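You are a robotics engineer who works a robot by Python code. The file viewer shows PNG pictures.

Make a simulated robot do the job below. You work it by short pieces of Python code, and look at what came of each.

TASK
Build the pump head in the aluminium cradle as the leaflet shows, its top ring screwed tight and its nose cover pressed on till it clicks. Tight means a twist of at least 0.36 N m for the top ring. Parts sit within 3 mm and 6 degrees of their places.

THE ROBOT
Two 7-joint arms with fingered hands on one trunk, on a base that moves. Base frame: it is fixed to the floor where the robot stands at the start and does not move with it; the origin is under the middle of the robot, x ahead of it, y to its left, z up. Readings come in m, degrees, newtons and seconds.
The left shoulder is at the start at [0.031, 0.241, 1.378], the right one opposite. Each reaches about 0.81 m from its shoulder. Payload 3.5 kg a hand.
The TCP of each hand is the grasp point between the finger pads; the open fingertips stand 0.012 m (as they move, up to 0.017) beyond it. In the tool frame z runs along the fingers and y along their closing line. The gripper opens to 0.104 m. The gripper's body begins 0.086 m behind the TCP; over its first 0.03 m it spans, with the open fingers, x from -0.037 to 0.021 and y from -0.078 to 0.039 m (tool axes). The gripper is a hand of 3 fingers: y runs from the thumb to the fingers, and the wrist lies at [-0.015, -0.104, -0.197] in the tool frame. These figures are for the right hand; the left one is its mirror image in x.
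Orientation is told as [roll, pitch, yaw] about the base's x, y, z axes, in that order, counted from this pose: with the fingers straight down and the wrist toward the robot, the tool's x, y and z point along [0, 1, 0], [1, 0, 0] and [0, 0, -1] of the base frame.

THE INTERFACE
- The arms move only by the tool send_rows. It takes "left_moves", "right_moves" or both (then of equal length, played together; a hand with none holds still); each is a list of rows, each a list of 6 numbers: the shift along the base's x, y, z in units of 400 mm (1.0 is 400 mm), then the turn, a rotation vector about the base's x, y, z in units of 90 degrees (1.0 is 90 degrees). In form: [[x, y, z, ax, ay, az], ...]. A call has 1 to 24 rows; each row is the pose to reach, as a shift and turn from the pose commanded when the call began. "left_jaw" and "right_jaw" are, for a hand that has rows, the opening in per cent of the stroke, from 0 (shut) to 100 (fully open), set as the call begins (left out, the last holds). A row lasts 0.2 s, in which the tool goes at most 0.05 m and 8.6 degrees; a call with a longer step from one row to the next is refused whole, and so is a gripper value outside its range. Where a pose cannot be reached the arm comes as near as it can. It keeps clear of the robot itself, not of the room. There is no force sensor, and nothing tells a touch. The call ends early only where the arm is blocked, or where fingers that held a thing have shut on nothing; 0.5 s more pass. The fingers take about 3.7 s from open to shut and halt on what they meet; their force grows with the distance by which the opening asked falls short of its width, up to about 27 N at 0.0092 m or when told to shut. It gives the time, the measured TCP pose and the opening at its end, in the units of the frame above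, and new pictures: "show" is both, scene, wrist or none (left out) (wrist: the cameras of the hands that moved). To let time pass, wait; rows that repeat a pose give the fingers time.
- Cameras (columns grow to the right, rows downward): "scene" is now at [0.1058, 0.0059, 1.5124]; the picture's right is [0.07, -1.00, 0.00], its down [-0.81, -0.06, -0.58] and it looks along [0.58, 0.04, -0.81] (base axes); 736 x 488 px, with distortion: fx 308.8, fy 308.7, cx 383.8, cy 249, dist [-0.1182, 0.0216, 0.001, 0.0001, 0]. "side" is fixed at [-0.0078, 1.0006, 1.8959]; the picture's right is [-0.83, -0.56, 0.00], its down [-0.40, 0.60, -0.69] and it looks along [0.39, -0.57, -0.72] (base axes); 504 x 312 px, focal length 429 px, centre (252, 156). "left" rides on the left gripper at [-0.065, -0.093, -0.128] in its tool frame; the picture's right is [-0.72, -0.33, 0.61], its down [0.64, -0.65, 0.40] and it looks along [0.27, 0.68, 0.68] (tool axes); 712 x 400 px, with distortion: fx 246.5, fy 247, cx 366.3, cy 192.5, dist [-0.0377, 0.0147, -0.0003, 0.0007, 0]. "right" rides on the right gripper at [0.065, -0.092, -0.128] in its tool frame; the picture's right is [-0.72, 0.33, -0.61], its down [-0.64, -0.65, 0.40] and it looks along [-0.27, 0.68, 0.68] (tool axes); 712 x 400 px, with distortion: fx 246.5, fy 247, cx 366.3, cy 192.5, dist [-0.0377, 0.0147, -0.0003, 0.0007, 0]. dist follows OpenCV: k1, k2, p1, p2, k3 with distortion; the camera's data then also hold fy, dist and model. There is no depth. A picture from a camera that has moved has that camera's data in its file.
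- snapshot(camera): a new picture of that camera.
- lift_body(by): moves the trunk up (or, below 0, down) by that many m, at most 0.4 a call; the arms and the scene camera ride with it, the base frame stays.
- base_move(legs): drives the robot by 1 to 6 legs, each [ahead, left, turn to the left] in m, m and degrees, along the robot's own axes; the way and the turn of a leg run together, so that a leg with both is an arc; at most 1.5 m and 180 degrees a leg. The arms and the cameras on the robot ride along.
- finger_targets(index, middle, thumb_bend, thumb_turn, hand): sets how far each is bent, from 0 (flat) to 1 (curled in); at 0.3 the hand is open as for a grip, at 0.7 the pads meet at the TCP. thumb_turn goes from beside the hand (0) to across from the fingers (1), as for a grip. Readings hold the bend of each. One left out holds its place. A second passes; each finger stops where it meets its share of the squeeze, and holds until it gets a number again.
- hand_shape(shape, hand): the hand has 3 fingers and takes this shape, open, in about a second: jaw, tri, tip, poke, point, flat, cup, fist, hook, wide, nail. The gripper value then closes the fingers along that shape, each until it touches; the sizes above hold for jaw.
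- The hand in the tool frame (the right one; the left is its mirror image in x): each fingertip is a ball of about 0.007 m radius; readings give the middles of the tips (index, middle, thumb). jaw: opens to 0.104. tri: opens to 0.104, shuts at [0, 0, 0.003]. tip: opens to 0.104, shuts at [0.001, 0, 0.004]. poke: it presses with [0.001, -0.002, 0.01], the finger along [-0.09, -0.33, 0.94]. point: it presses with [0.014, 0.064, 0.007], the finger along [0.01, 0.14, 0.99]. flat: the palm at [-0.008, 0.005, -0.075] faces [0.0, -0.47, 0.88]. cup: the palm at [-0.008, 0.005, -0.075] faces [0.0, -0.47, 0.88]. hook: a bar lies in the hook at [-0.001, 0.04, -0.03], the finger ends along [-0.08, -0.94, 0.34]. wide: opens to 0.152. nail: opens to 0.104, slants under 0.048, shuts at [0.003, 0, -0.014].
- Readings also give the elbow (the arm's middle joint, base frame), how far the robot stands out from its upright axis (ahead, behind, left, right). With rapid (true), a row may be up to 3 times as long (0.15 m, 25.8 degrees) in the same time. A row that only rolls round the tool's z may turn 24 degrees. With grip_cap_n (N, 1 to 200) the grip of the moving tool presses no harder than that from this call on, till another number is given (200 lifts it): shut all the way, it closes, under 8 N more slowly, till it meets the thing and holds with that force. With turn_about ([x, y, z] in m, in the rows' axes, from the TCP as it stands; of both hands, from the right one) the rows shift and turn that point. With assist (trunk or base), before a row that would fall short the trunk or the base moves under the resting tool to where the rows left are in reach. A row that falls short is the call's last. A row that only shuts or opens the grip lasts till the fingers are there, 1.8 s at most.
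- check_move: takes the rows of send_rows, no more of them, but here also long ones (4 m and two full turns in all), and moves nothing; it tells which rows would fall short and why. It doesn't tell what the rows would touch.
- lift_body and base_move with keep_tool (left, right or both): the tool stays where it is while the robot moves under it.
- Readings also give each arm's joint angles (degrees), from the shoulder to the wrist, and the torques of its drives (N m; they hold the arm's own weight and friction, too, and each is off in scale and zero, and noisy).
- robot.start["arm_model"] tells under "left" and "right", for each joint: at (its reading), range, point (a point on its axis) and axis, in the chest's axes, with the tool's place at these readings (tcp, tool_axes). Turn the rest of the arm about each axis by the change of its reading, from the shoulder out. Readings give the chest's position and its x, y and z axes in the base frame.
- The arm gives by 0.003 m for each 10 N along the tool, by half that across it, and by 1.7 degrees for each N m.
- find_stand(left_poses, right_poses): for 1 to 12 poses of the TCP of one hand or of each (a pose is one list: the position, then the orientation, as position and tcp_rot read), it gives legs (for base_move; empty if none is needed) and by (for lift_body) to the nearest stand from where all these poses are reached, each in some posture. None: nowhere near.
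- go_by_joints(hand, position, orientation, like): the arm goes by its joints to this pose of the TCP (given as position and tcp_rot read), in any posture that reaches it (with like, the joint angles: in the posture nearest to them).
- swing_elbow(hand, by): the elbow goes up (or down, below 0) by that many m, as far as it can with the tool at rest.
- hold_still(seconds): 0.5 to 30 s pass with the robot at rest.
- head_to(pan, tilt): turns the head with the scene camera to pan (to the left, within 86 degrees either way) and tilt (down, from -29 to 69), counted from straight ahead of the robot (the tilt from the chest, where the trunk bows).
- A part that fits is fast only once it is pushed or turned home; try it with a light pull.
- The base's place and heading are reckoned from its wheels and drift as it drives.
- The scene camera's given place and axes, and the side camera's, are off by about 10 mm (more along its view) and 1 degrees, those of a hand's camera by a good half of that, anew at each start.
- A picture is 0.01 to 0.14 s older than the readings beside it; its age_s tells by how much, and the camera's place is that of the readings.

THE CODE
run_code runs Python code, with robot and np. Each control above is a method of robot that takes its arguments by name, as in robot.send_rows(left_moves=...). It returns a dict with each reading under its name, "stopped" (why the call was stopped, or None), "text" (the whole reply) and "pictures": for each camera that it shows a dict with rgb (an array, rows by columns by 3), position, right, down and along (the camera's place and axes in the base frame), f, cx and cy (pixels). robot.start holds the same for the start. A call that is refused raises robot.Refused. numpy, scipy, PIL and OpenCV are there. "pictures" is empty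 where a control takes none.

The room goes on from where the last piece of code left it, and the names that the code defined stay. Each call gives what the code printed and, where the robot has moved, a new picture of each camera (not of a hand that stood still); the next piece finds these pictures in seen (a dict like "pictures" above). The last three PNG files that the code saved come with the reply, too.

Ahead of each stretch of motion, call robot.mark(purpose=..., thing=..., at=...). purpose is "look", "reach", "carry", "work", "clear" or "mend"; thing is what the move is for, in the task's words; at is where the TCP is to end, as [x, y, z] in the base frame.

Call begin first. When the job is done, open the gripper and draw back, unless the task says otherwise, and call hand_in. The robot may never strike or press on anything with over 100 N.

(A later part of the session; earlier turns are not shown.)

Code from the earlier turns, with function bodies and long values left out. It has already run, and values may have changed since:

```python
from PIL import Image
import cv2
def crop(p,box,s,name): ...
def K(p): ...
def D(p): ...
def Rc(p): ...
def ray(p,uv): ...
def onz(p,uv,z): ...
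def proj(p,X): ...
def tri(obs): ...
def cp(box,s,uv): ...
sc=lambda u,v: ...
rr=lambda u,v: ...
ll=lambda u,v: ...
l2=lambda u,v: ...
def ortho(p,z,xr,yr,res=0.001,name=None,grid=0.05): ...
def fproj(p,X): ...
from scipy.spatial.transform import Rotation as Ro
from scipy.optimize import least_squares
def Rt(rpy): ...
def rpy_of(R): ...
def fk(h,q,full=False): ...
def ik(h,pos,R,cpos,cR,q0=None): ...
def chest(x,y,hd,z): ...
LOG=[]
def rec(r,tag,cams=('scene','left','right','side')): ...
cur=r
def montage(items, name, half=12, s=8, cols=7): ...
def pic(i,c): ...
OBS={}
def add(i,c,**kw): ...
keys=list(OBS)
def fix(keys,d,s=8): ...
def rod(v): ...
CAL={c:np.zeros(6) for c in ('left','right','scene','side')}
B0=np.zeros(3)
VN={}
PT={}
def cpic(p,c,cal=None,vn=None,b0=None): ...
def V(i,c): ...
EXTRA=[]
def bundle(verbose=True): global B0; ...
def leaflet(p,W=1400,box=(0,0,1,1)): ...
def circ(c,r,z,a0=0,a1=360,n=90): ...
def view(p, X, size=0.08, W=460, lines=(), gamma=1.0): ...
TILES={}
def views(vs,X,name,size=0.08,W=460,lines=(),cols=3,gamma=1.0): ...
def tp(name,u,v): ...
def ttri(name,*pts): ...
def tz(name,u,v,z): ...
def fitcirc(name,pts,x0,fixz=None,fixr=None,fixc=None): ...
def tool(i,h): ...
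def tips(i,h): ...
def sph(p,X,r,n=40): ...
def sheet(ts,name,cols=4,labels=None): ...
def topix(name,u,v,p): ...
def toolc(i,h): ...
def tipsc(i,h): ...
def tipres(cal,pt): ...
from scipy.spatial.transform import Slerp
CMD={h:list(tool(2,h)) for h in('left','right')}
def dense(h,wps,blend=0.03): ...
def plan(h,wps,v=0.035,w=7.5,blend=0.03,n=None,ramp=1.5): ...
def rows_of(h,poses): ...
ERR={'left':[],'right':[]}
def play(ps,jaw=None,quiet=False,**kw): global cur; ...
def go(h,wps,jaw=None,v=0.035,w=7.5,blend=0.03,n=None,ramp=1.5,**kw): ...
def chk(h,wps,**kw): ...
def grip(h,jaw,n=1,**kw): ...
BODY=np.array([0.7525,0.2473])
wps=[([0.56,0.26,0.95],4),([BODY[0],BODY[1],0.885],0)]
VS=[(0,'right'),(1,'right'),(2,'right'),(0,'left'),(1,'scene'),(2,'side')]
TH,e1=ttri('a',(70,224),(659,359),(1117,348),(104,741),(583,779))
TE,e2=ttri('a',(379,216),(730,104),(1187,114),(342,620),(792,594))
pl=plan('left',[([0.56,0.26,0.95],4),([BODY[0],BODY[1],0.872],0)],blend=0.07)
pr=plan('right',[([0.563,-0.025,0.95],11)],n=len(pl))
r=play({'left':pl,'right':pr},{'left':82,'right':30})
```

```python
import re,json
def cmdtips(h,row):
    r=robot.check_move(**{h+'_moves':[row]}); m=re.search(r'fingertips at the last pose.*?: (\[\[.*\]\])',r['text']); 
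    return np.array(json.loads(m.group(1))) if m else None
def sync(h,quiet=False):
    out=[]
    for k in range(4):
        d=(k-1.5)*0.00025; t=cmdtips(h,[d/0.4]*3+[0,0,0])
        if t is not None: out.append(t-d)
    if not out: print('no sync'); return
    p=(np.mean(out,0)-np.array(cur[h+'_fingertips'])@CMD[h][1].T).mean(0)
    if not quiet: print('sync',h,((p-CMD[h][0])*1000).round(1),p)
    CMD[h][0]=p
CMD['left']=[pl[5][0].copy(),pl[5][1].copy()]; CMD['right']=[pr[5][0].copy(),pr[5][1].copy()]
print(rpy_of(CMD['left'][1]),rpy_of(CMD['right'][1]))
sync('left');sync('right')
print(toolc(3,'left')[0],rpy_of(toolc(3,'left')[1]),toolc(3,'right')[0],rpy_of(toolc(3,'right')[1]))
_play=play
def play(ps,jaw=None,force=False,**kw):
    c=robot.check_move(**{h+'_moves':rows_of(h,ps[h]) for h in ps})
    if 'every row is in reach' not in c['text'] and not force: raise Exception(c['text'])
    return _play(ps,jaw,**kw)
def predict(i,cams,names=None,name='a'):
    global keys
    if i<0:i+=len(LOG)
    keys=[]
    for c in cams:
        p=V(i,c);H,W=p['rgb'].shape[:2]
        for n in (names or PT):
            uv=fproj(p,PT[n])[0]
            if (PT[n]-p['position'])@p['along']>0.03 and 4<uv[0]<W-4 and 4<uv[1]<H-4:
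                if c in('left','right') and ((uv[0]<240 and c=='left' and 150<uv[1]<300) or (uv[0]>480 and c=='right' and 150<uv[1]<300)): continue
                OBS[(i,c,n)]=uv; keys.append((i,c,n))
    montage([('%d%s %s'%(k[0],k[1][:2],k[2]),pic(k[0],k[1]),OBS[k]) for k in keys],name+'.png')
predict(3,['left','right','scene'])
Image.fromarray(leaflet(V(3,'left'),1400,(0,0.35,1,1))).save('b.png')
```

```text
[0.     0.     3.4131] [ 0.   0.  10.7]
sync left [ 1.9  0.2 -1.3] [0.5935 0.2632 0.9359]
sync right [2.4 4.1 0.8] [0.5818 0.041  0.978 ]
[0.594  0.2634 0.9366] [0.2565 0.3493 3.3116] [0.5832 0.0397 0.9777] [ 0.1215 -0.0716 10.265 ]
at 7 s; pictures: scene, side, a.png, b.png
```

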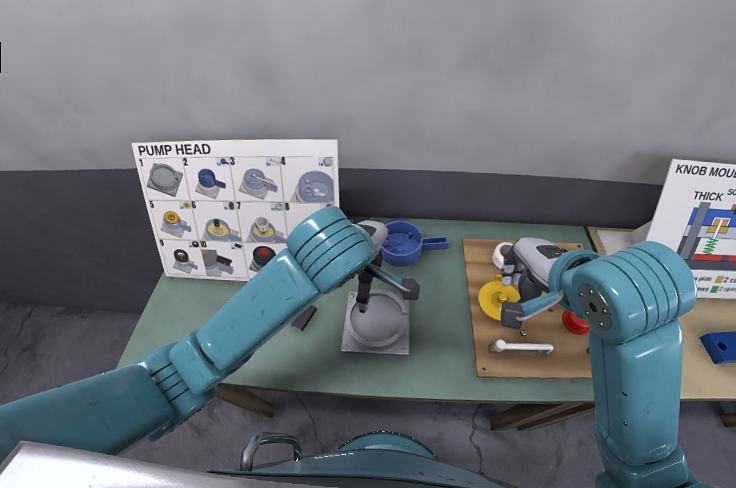

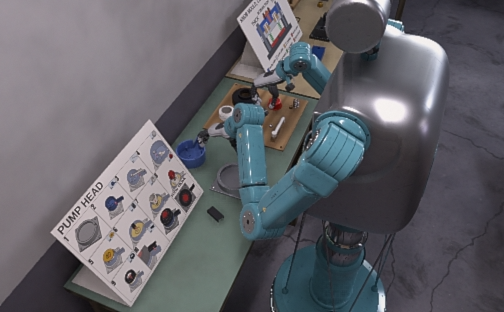

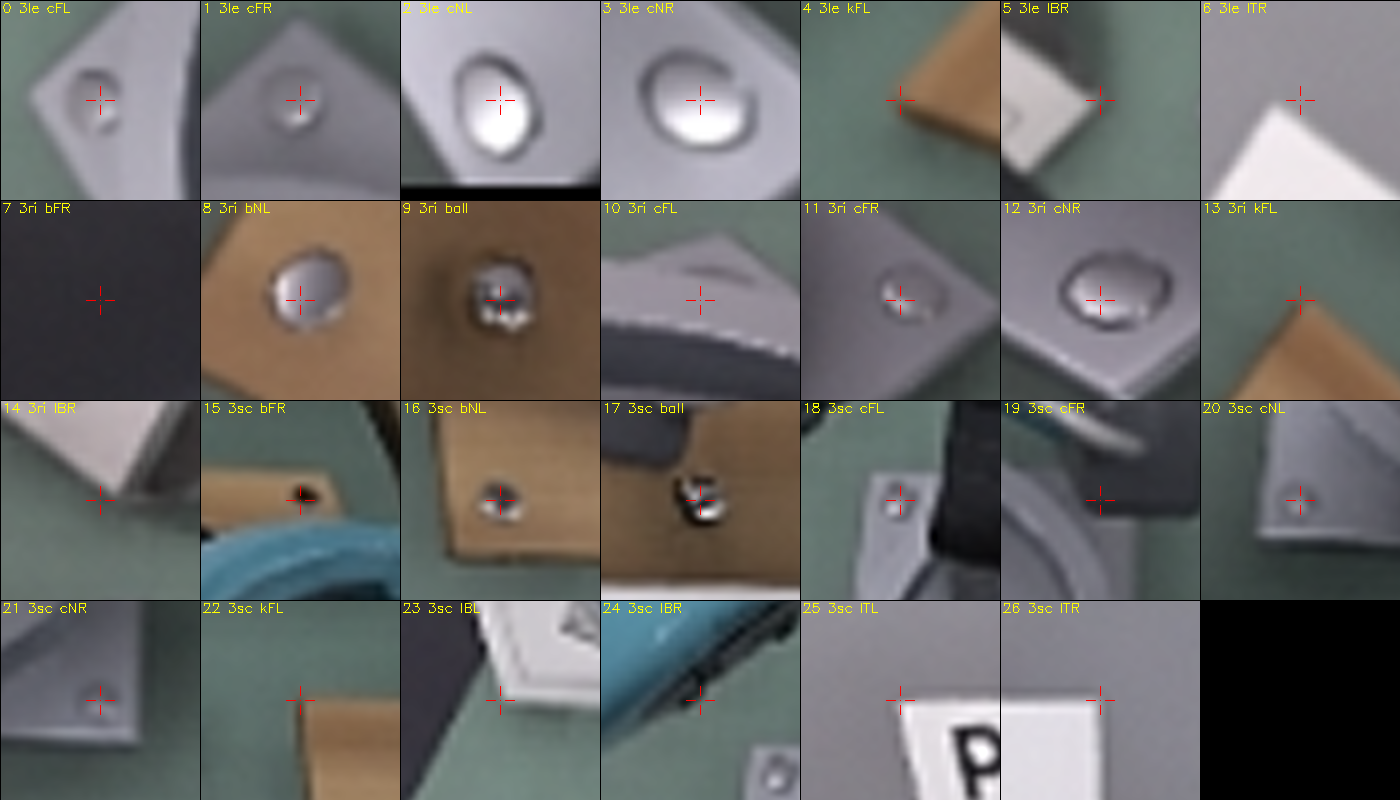

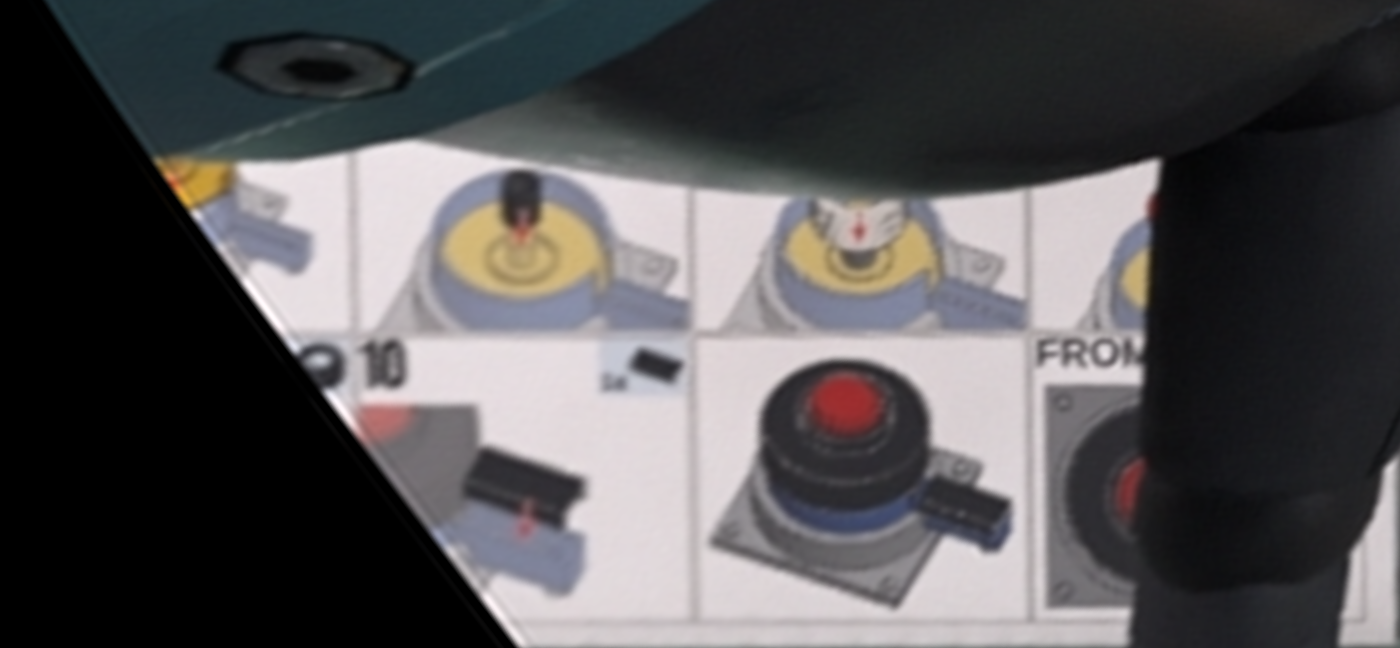

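```python
fix(keys,{0:(-5,3),1:(-6,-1),2:(-3,6),3:(-1,0),4:(-8,0),5:(-3,3),6:(-27,0),7:None,8:(10,-10),9:(3,-6),10:None,11:(14,-7),12:(16,-10),13:(4,-2),14:(20,-6),15:(4,-2),16:(2,1),17:(1,1),18:(-2,0),19:None,20:(0,0),21:(-2,2),22:(0,-2),23:(4,1),24:None,25:(-2,1),26:(0,0)})
def bundle(verbose=True):
    global B0
    from scipy.sparse import lil_matrix
    names=sorted({k[2] for k in OBS}); cams=list(CAL)
    names=[n for n in names if sum(k[2]==n for k in OBS)>1]; views_=sorted({k[:2] for k in OBS if k[2] in names})
    for n in names:
        if n not in PT: PT[n]=tri([(V(k[0],k[1]),OBS[k]) for k in OBS if k[2]==n])[0]
    x0=np.r_[np.concatenate([CAL[c] for c in cams]),B0,np.concatenate([VN.get(v,np.zeros(6)) for v in views_]),np.concatenate([PT[n] for n in names])]
    byv={v:[k for k in OBS if k[:2]==v and k[2] in names] for v in views_}
    def un(x):
        cal={c:x[6*i:6*i+6] for i,c in enumerate(cams)}; b=x[24:27]
        vn={v:x[27+6*i:33+6*i] for i,v in enumerate(views_)}; o=27+6*len(views_)
        return cal,b,vn,{n:x[o+3*i:o+3*i+3] for i,n in enumerate(names)}
    def f(x,rep=False):
        cal,b,vn,pt=un(x); res=[]
        for v in views_:
            q=cpic(pic(*v),v[1],cal[v[1]],vn[v],b if (v[0]==0 and v[1]!='side') else None)
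            e=fproj(q,np.array([pt[k[2]] for k in byv[v]]))-np.array([OBS[k] for k in byv[v]])
            if rep: 
                for k,ee in zip(byv[v],e):
                    if np.linalg.norm(ee)>0.8: print('  big',k,ee)
            res.append(e.ravel()/0.25)
            res.append(vn[v]/np.r_[[0.0007]*3,[np.radians(0.1)]*3])
        for c in cams:
            k=0.55 if c in('left','right') else 1
            res.append(cal[c]/(k*np.r_[0.007,0.007,0.012,[np.radians(0.7)]*3]))
        res.append(b/[0.005,0.005,0.01])
        zs=np.array([pt[n][2] for n in('cNL','cNR','cFL','cFR')]); res.append((zs-zs.mean())/0.0001)
        res.append([(pt['bNL'][2]-pt['bFR'][2])/0.0002,(pt['lBL'][2]-pt['lBR'][2])/0.0005,(pt['lTL'][2]-pt['lTR'][2])/0.0005])
        for g in EXTRA: res.append(g(cal,pt))
        return np.concatenate(res)
    s=least_squares(f,x0,x_scale=0.001,loss='soft_l1',f_scale=2,max_nfev=15)
    cal,b,vn,pt=un(s.x); CAL.update(cal);B0=b;VN.update(vn);PT.update(pt)
    f(s.x,True)
    sd=np.sqrt(np.diag(np.linalg.inv(s.jac.T@s.jac))); sc_,_,_,sp=un(sd)
    print('cost',s.cost,len(s.fun)-len(x0),'cradle',np.mean([pt[n] for n in('cNL','cNR','cFL','cFR')],0))
    if verbose:
        for c in cams: print(c,(cal[c][:3]*1000).round(1),np.degrees(cal[c][3:]).round(2),'+-',(sc_[c][:3]*1000).round(1),np.degrees(sc_[c][3:]).round(2))
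        for n in names: print(n,pt[n],(sp[n]*1000).round(1))
bundle()
CMD['left'][1]=Rt([0.2,0.3,3.3]); CMD['right'][1]=Rt([0.05,0,10.35])
r=go('left',[([BODY[0],BODY[1],0.862],0)])
e=rec(r,'overbody')
```

```text
big (0, 'right', 'kFL') [-0.7981  0.1678]
  big (0, 'scene', 'cNL') [-0.5     0.6537]
cost 77.07137505271405 195 cradle [0.5618 0.2509 0.8062]
left [ 0.   0.5 -5.2] [-0.32  0.2  -0.27] +- [0.6 0.7 1.1] [0.15 0.12 0.12]
right [-1.2  5.8 -2.7] [0.   0.12 0.13] +- [0.7 0.7 1.1] [0.14 0.14 0.12]
scene [10.4  4.4 18.5] [ 0.58 -0.28  0.3 ] +- [1.2 1.6 1.1] [0.17 0.13 0.12]
side [-0.3  3.6 12.5] [0.29 0.16 0.47] +- [4.4 3.6 4.2] [0.17 0.2  0.2 ]
bFR [ 0.8602 -0.1765  0.8081] [2.5 1.7 1.8]
bNL [0.5148 0.0349 0.808 ] [1.1 0.7 1.8]
ball [ 0.6006 -0.034   0.8168] [1.3 0.9 1.9]
cFL [0.605  0.3159 0.8062] [1.2 0.7 1.7]
cFR [0.6267 0.2076 0.8062] [1.2 0.6 1.7]
cNL [0.4969 0.2941 0.8062] [1.  0.7 1.7]
cNR [0.5185 0.1859 0.8062] [1.  0.6 1.7]
kFL [0.8148 0.1067 0.8046] [1.9 0.8 1.8]
lBL [0.5393 0.7592 0.8026] [1.7 2.2 1.7]
lBR [0.6226 0.3448 0.8022] [1.2 0.8 1.7]
lTL [0.6885 0.7899 1.0637] [1.9 2.2 1.2]
lTR [0.7712 0.3745 1.0636] [1.5 1.  1.1]
left t 8.7 n 7 [0.7516, 0.2476, 0.8612] [-0.2, -0.1, 0.1] err [-0.9  0.3 -0.8 -0.2 -0.1  0.1] w 0.1252 
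   tips [[-0.006, 0.0685, -0.0043], [0.0115, 0.069, -0.0025], [0.0002, -0.0701, -0.0036]] 
   q [43.7, -2.3, -44.9, 67.8, 4.9, -66.8, 35.1] tq [13.34, -2.97, 2.72, 3.72, -0.31, 0.65, 0.1]
STOP None ["left joints allow a turn about the tool's z of: [70.0, -50.0]"]
at 9 s; pictures: scene, left, side
```

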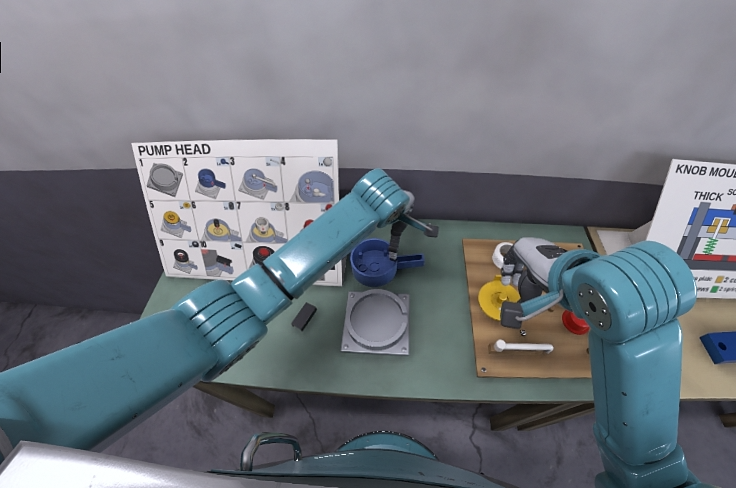

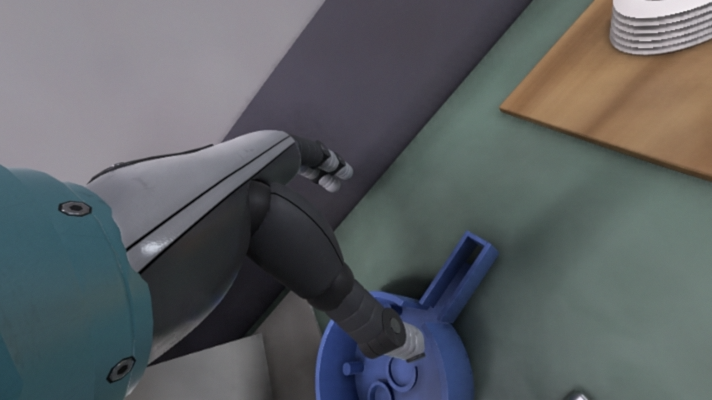

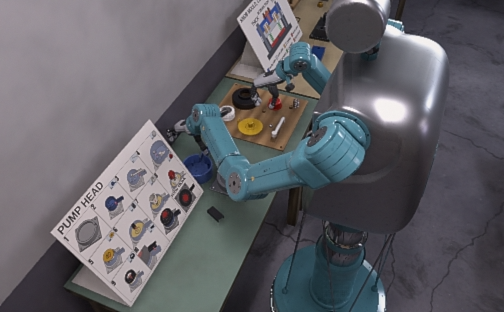

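```python
VS=[(4,'right'),(4,'left'),(4,'scene'),(4,'side')]
views(VS,[0.68,0.26,0.825],'a',0.09,W=600,cols=2)
predict(4,['left','right','scene'],name='b')
Image.fromarray(pic(4,'right')['rgb']).save('c.png')
```

```text
at 9 s; pictures: a.png, b.png, c.png
```

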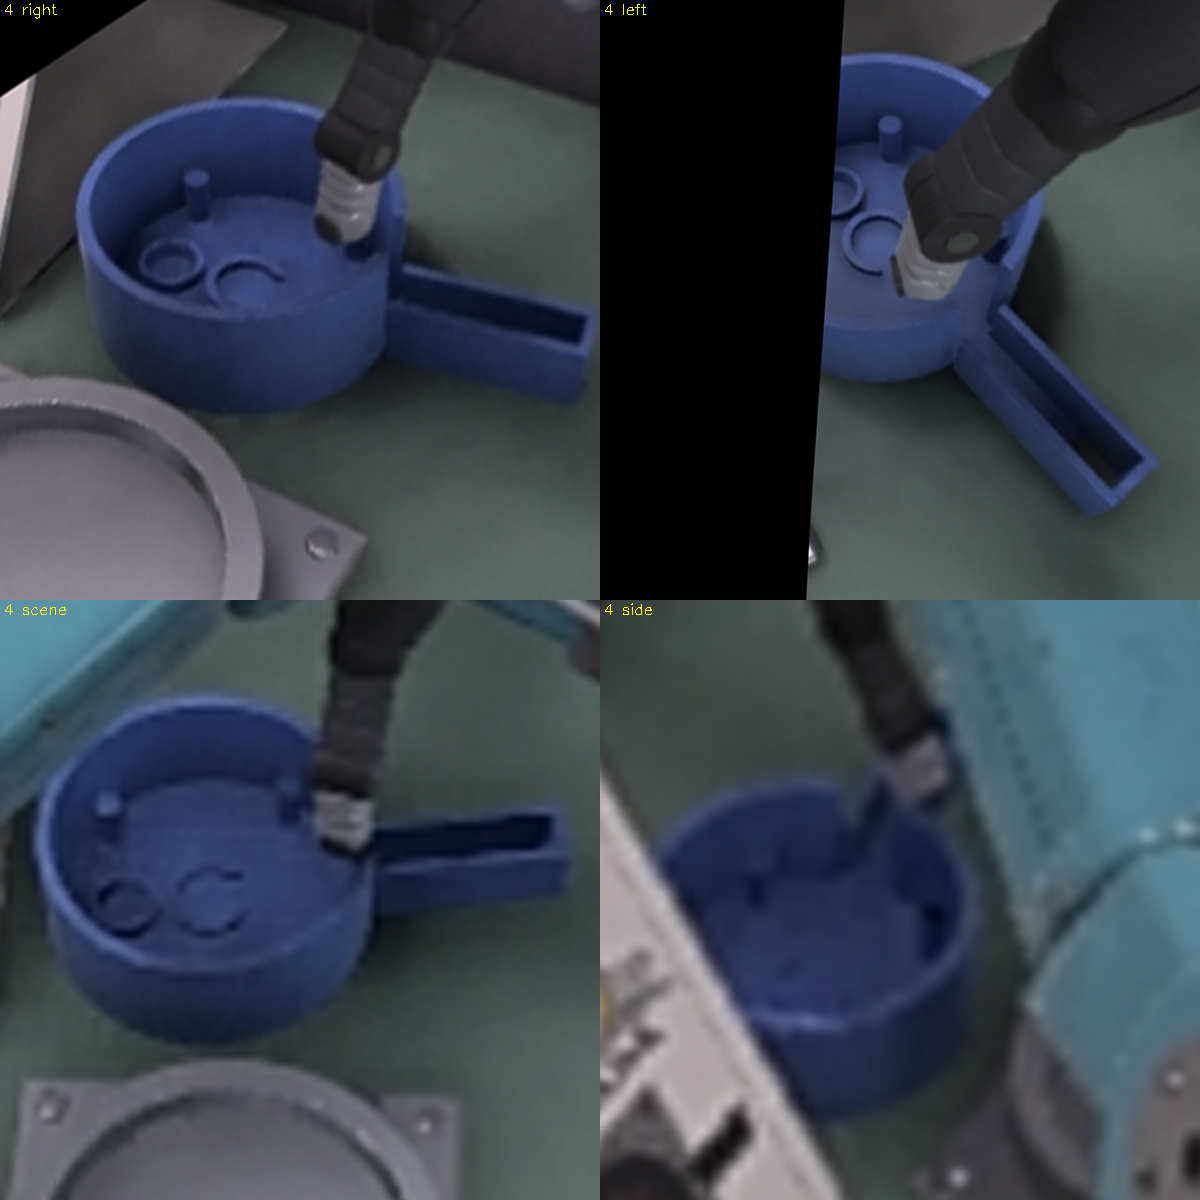

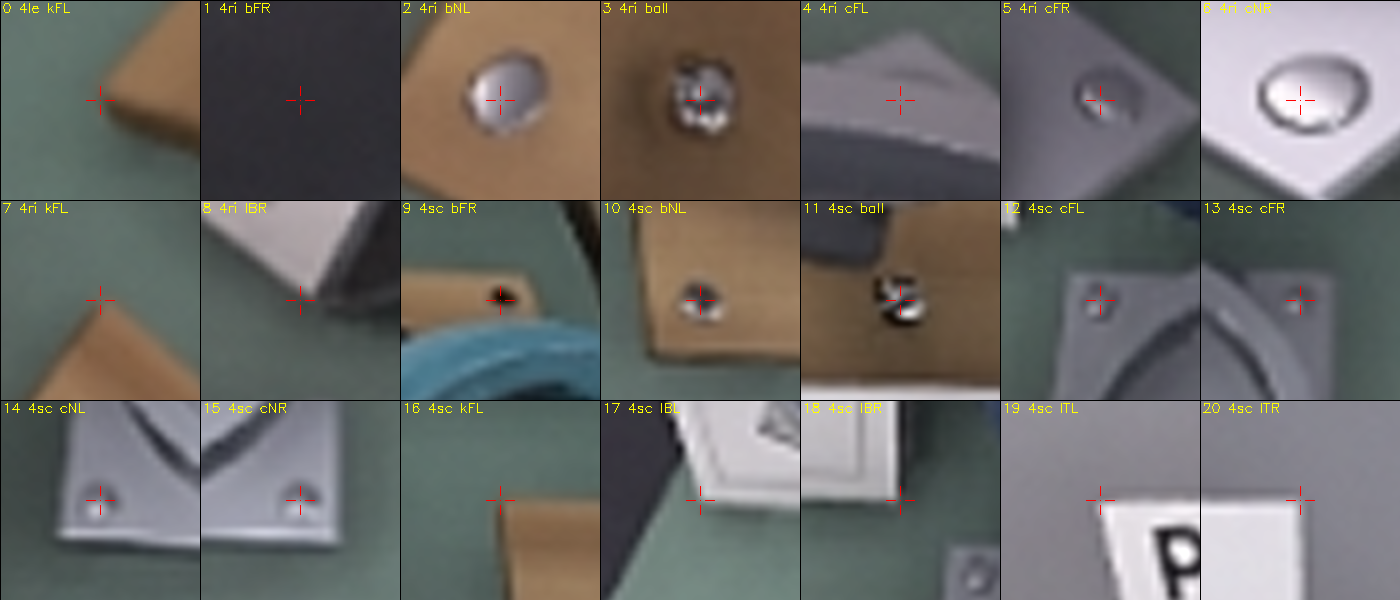

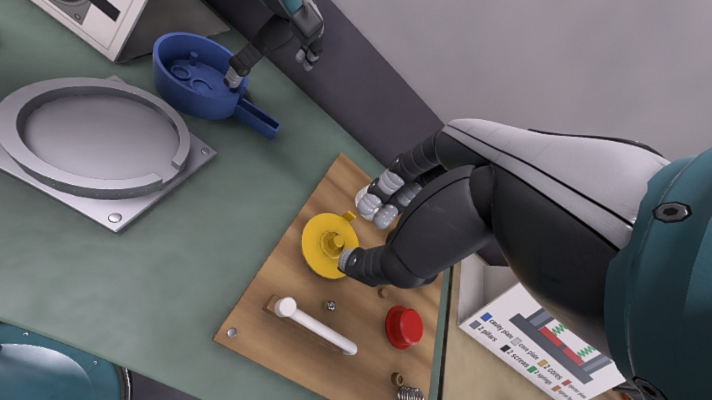

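```python
fix(keys,{i:None for i in range(21)})
print(pic(3,'right')['position'],pic(4,'right')['position'],pic(3,'scene')['position'],pic(4,'scene')['position'])
VN[(4,'right')]=VN[(3,'right')];VN[(4,'scene')]=VN[(3,'scene')]
old=TILES['a']
def remap_tiles(name,vs,oldV):
    ts,W,cols=TILES[name]
    for t,v,o in zip(ts,vs,oldV):
        n=V(*v); dR=Rc(n)@Rc(o).T
        t.update(position=n['position'],right=dR@t['right'],down=dR@t['down'],along=dR@t['along'])
remap_tiles('a',VS,[cpic(pic(*v),v[1]) for v in VS])
print('rim outer',*fitcirc('a',[(77,215),(240,98),(130,127),(406,215),(160,305),(880,53),(950,63),(1043,220),(35,835),(207,692),(207,975),(85,735),(85,935)],[0.68,0.28,0.84,0.05]))
print('bottom',*fitcirc('a',[(250,414),(345,385),(880,382),(930,370),(207,1043),(100,1005),(320,1007)],[0.68,0.28,0.80,0.05],fixr=0.05))
nn=ttri('a',(583,350),(1113,507),(571,854));nf=ttri('a',(596,308),(1158,461),(565,808));print(nn,nf)
print('seat',*ttri('a',(171,264),(128,908)),'socket',*ttri('a',(247,285),(877,242),(211,900)),'post',*ttri('a',(197,177),(890,123),(109,802)))
```

```text
[0.4815 0.0873 1.1066] [0.4818 0.0874 1.1066] [0.3167 0.1792 1.4017] [0.3169 0.179  1.4017]
rim outer [0.6863 0.2914 0.8427 0.0498] [-0.9 -1.3 -0.7  1.2  0.2  0.9  0.4 -2.8 -0.3  1.8  0.9  0.8 -0.2]
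bottom [0.6888 0.292  0.7978 0.05  ] [ 0.8  0.3  0.2 -2.8 -0.  -1.4  1.3 -0. ]
(array([0.7143, 0.1848, 0.8275]), [0.0008, 0.0017, 0.0009]) (array([0.7302, 0.1907, 0.8284]), [0.0009, 0.0027, 0.0018])
seat [0.6758 0.3135 0.8071] [0.0001, 0.0001] socket [0.682  0.2879 0.8112] [0.0022, 0.0015, 0.0007] post [0.6986 0.3243 0.8258] [0.0022, 0.0016, 0.0018]
at 9 s; pictures: none, as the robot has not moved
```

```python
print('right',*fitcirc('a',[(77,215),(240,98),(130,127),(406,215),(160,305)],[0.68,0.28,0.84,0.05],fixz=0.841))
print('scene',*fitcirc('a',[(35,835),(207,692),(207,975),(85,735),(85,935)],[0.68,0.28,0.84,0.05],fixz=0.841))
for uv in [(247,285),(877,242),(211,900)]: print(tz('a',*uv,0.804))
for uv in [(197,177),(890,123),(109,802)]: print(tz('a',*uv,0.818))
for uv in [(583,350),(1113,507),(571,854),(596,308),(1158,461),(565,808)]: print(tz('a',*uv,0.8225))
print(toolc(4,'left')[0],rpy_of(toolc(4,'left')[1]))
ts=[];lb=[]
for i,c,h in [(4,'left','left'),(4,'right','left'),(4,'scene','left'),(4,'right','right')]:
    T_=tipsc(i,h);p=V(i,c)
    for X in (T_[:2].mean(0),T_[2]):
        ts.append(view(p,X,0.03,350,[sph(p,t,0.007) for t in T_]));lb.append((i,c,h))
sheet(ts,'b',4,lb)
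```

```text
right [0.6877 0.2915 0.841  0.0501] [-0.1 -0.5  0.5  0.2 -0.1  0. ]
scene [0.6884 0.2904 0.841  0.0513] [-0.1 -0.1  0.1  0.2 -0.1  0. ]
[0.6874 0.2904 0.804 ]
[0.6823 0.2937 0.804 ]
[0.6867 0.2901 0.804 ]
[0.7041 0.3281 0.818 ]
[0.6992 0.332  0.818 ]
[0.7055 0.3279 0.818 ]
[0.7189 0.1859 0.8225]
[0.7154 0.1866 0.8225]
[0.7182 0.1842 0.8225]
[0.7359 0.192  0.8225]
[0.7323 0.1937 0.8225]
[0.7348 0.1891 0.8225]
[0.7516 0.2476 0.8626] [-0.2271 -0.1617  0.1088]
at 9 s; pictures: b.png
```

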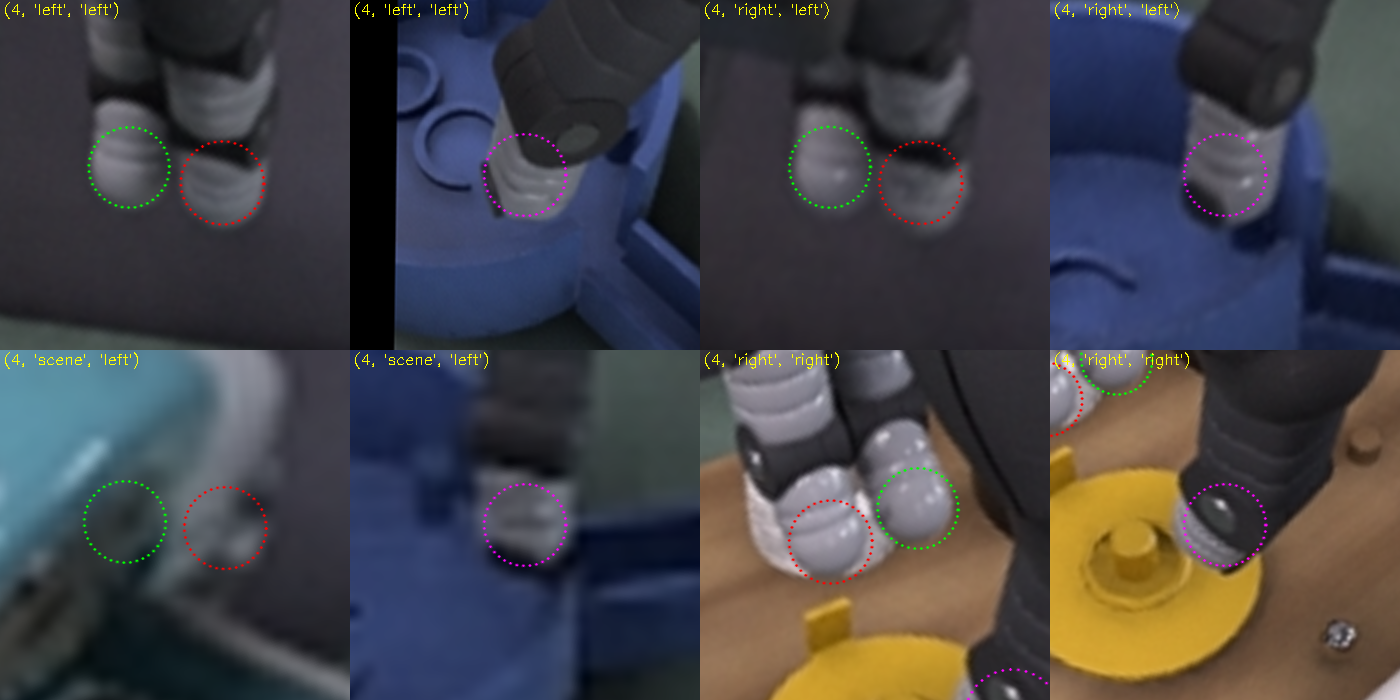

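```python
def addt(name,vs,n,*pts):
    ts,W,cols=TILES[name]
    for u,v in pts:
        vv=vs[int(v//W)*cols+int(u//W)][:2]; OBS[vv+(n,)]=topix(name,u,v,V(*vv))
r=robot.snapshot(camera='left'); p=r['pictures']['left']; print(p['position'],pic(4,'left')['position'],p['age_s'],r['text'][:200])
print(np.abs(cv2.GaussianBlur(p['rgb'].astype(float)-pic(4,'left')['rgb'],(0,0),1)).max(),np.abs(cv2.GaussianBlur(seen['left']['rgb'].astype(float)-pic(4,'left')['rgb'],(0,0),1)).max())
addt('a',VS,'t_nn',(583,350),(1113,507),(571,854));addt('a',VS,'t_nf',(596,308),(1158,461),(565,808))
addt('a',VS,'t_sock',(247,285),(877,242),(211,900));addt('a',VS,'t_post',(197,177),(890,123),(109,802))
addt('b',lb,'t_scr',(578,137),(1290,70))
for c in('right','scene'):
    for k in list(OBS):
        if k[:2]==(3,c): OBS[(4,c,k[2])]=OBS.pop(k)
OBS[(4,'left','kFL')]=fproj(V(4,'left'),PT['kFL'])[0]+np.array([3,-3])/8
bundle(); VN[(3,'right')]=VN[(4,'right')];VN[(3,'scene')]=VN[(4,'scene')]
for k,v in VN.items(): print(k,(v[:3]*1000).round(1),np.degrees(v[3:]).round(2))
```

```text
[0.659  0.1827 0.9908] [0.659  0.1827 0.9908] 0.025 taken
34.58071853934529 11.607716758216048
  big (0, 'left', 'kFL') [-0.5871 -0.6381]
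  big (0, 'scene', 'cNL') [-0.5174  0.6394]
  big (4, 'right', 't_scr') [0.3597 2.7855]
  big (4, 'scene', 't_nf') [-1.3017 -0.2345]
  big (4, 'scene', 't_post') [0.301  0.7687]
cost 128.0074325013889 210 cradle [0.5604 0.2506 0.8092]
left [-0.3  0.1 -5.8] [-0.35  0.29 -0.27] +- [0.6 0.6 1.1] [0.14 0.12 0.11]
right [-0.9  6.  -3.3] [0.08 0.01 0.15] +- [0.7 0.7 1.1] [0.14 0.14 0.12]
scene [ 9.9  4.2 19.7] [ 0.55 -0.26  0.27] +- [1.2 1.6 1.1] [0.16 0.12 0.12]
side [-0.2  3.1 20.4] [0.32 0.18 0.45] +- [4.2 3.5 3.9] [0.16 0.19 0.2 ]
bFR [ 0.8572 -0.1738  0.811 ] [2.3 1.4 1.7]
bNL [0.514  0.036  0.8109] [1.  0.7 1.7]
ball [ 0.5993 -0.0324  0.8195] [1.2 0.8 1.8]
cFL [0.6033 0.3152 0.8092] [1.1 0.7 1.5]
cFR [0.6249 0.2076 0.8092] [1.1 0.6 1.5]
cNL [0.496  0.2935 0.8092] [0.9 0.7 1.5]
cNR [0.5176 0.186  0.8093] [0.9 0.6 1.5]
kFL [0.8115 0.1074 0.8081] [1.6 0.7 1.6]
lBL [0.538  0.7551 0.8057] [1.5 2.  1.6]
lBR [0.6207 0.3439 0.8055] [1.1 0.8 1.5]
lTL [0.686  0.7859 1.0648] [1.7 2.  1.1]
lTR [0.7685 0.3736 1.0648] [1.3 0.9 1.1]
t_nf [0.7312 0.1924 0.8267] [1.4 0.7 1.8]
t_nn [0.7144 0.1856 0.8274] [1.3 0.6 1.7]
t_post [0.6987 0.3251 0.8246] [1.3 1.  1.7]
t_scr [0.6878 0.239  0.887 ] [1.2 0.9 1.8]
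t_sock [0.6824 0.2887 0.8105] [1.2 0.9 1.7]
(0, 'left') [-0.1  0.3 -0.4] [-0.04 -0.1  -0.05]
(0, 'right') [ 0.5 -0.1  0.1] [-0.08  0.08  0.06]
(0, 'scene') [-0.1 -0.2  0.1] [ 0.01  0.01 -0.02]
(1, 'left') [ 0.2  0.5 -0.7] [-0.1   0.06 -0.02]
(1, 'right') [-0.5  0.   0.5] [-0.01  0.01  0.  ]
(1, 'scene') [0.3 0.  0.3] [ 0.02 -0.    0.02]
(2, 'left') [ 0.  -1.1  0.2] [ 0.07 -0.04 -0.05]
(2, 'right') [ 0.1 -0.2 -0.3] [0.06 0.02 0.05]
(2, 'scene') [-0.2  0.  -0.3] [0.03 0.01 0.01]
(2, 'side') [-0.   0.   0.1] [0.01 0.   0.01]
(3, 'left') [-0.3  0.4 -0.4] [0.01 0.03 0.06]
(3, 'right') [-0.4  0.1 -0.7] [ 0.06 -0.13 -0.1 ]
(3, 'scene') [ 0.  -0.1  0.1] [ 0.01 -0.03  0.02]
(4, 'right') [-0.4  0.1 -0.7] [ 0.06 -0.13 -0.1 ]
(4, 'scene') [ 0.  -0.1  0.1] [ 0.01 -0.03  0.02]
(4, 'left') [ 0.5 -0.5  1.7] [0.04 0.08 0.05]
at 9 s; pictures: none, as the robot has not moved
```

```python
e=rec(cur,'again')
M=[]
for c in('left','right'):
    a=pic(4,c)['rgb'].astype(float);b=pic(5,c)['rgb'].astype(float)
    M.append(np.hstack([b,np.clip(128+4*(b-a),0,255)]))
Image.fromarray(np.vstack(M).astype(np.uint8)).save('a.png')
views([(4,'right'),(5,'right'),(3,'right'),(4,'scene'),(5,'scene'),(5,'left')],[0.69,0.27,0.825],'b',0.08,lines=[circ((0.6877,0.291),0.05,0.841),circ((0.6877,0.291),0.05,0.799)])
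```

```text
at 9 s; pictures: a.png, b.png
```

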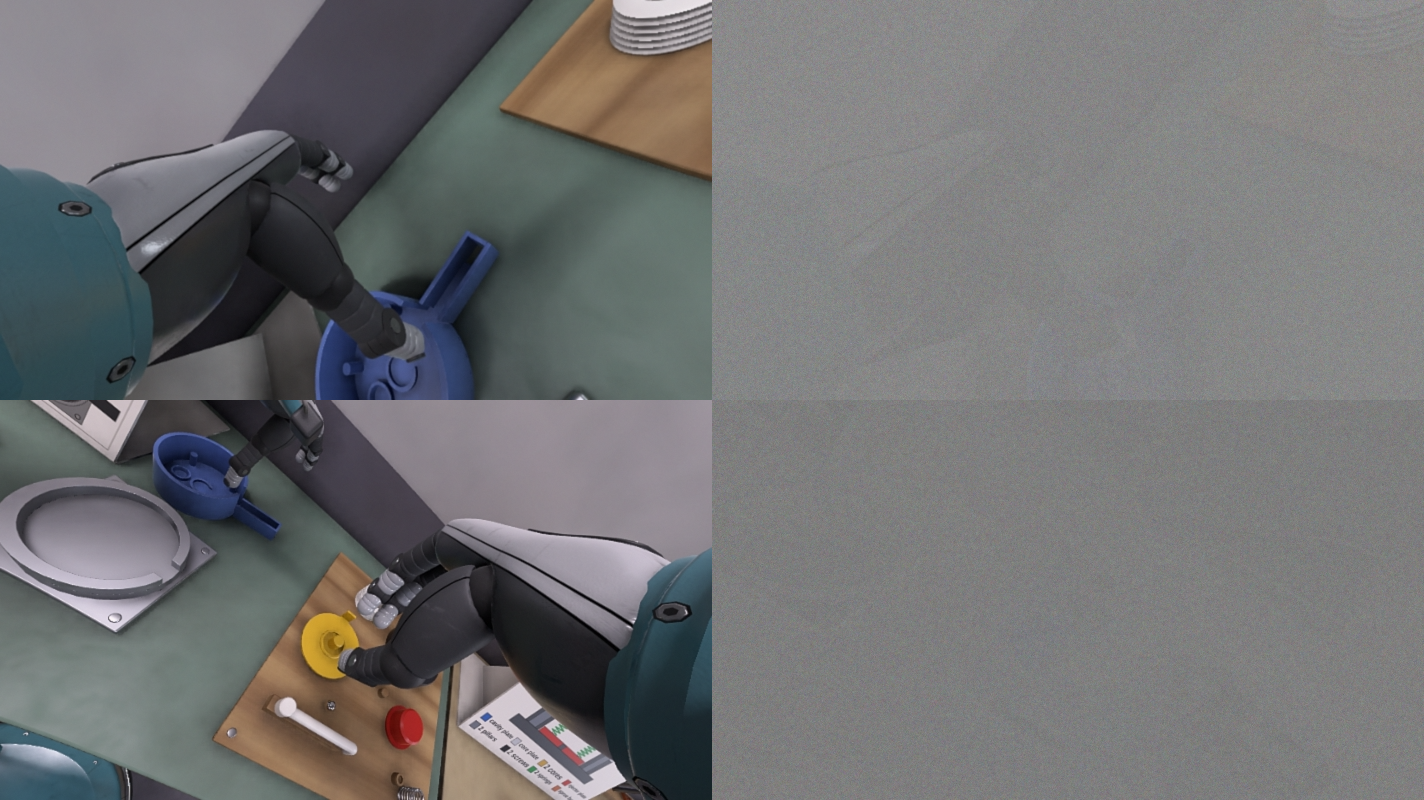

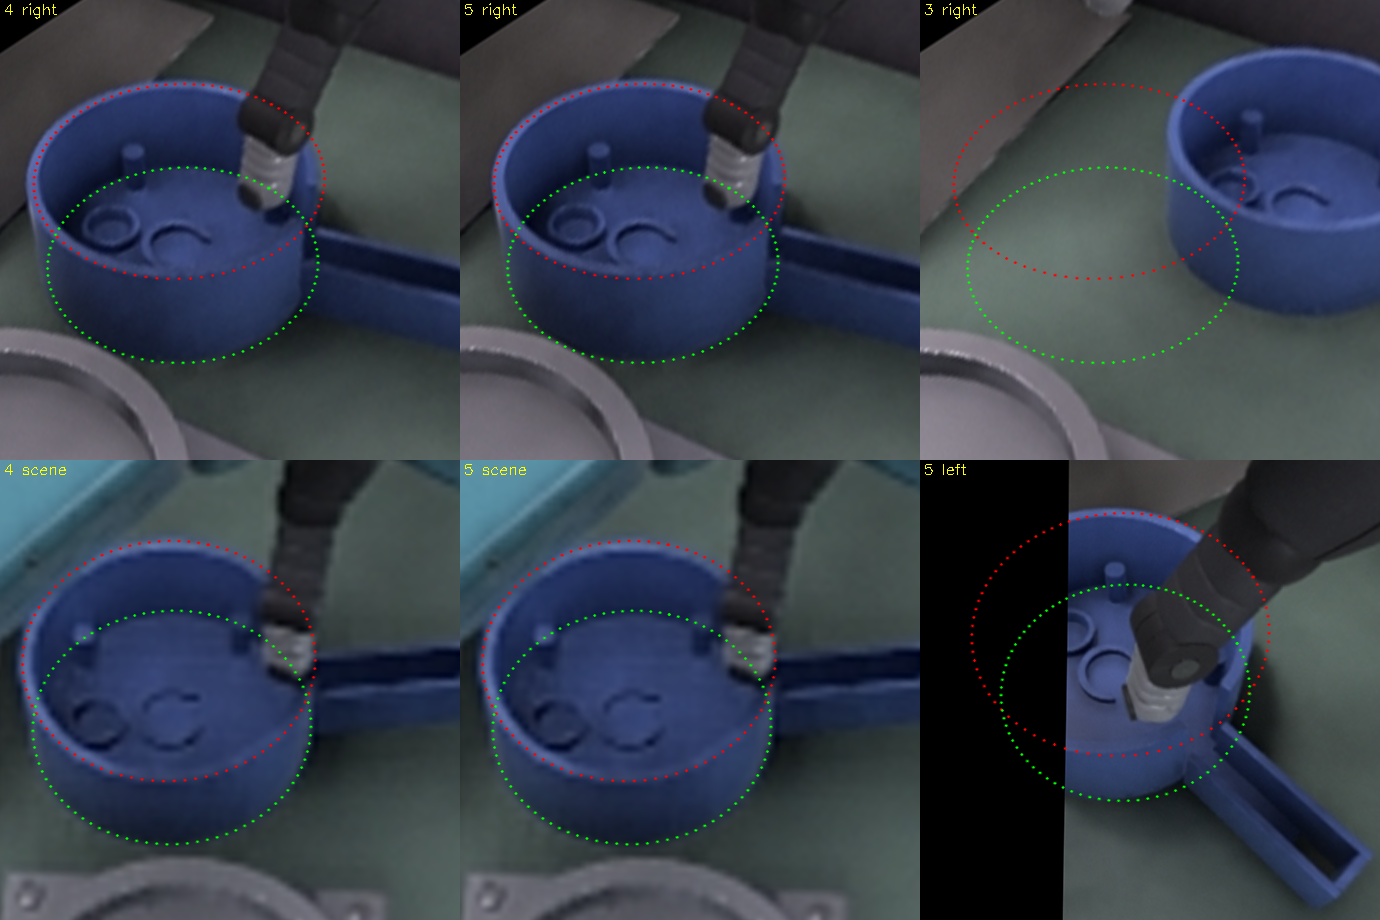

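```python
OBS.pop((4,'right','t_scr'));OBS.pop((4,'left','t_scr'));PT.pop('t_scr')
BODY=np.array([0.6845,0.290])
robot.mark(purpose='reach',thing='blue pump body',at=[BODY[0],BODY[1],0.833])
r=go('left',[([0.72,0.268,0.868],0),([BODY[0],BODY[1],0.862],0)])
e=rec(r,'overbody2')
BASEF=['bFR','bNL','ball','cFL','cFR','cNL','cNR','kFL','lBR']
predict(-1,['left'],BASEF,name='b')
VS=[(4,'right'),(4,'left'),(4,'scene'),(6,'left')]
views(VS,[0.69,0.26,0.825],'a',0.09,W=640,cols=2)
```

```text
left t 9.9 n 4 [0.6835, 0.2906, 0.8632] [-0.1, -0.3, 0.2] err [-1.   0.6  1.2 -0.1 -0.3  0.2] w 0.1252 
   tips [[-0.006, 0.0685, -0.0043], [0.0115, 0.069, -0.0025], [0.0002, -0.0701, -0.0036]] 
   q [33.1, 10.4, -45.0, 92.1, 5.8, -74.3, 36.6] tq [12.04, -2.13, 3.26, 3.17, -0.14, 0.46, 0.03]
STOP None ["left joints allow a turn about the tool's z of: [110.0, -60.0]"]
at 10 s; pictures: scene, left, side, b.png, a.png
```

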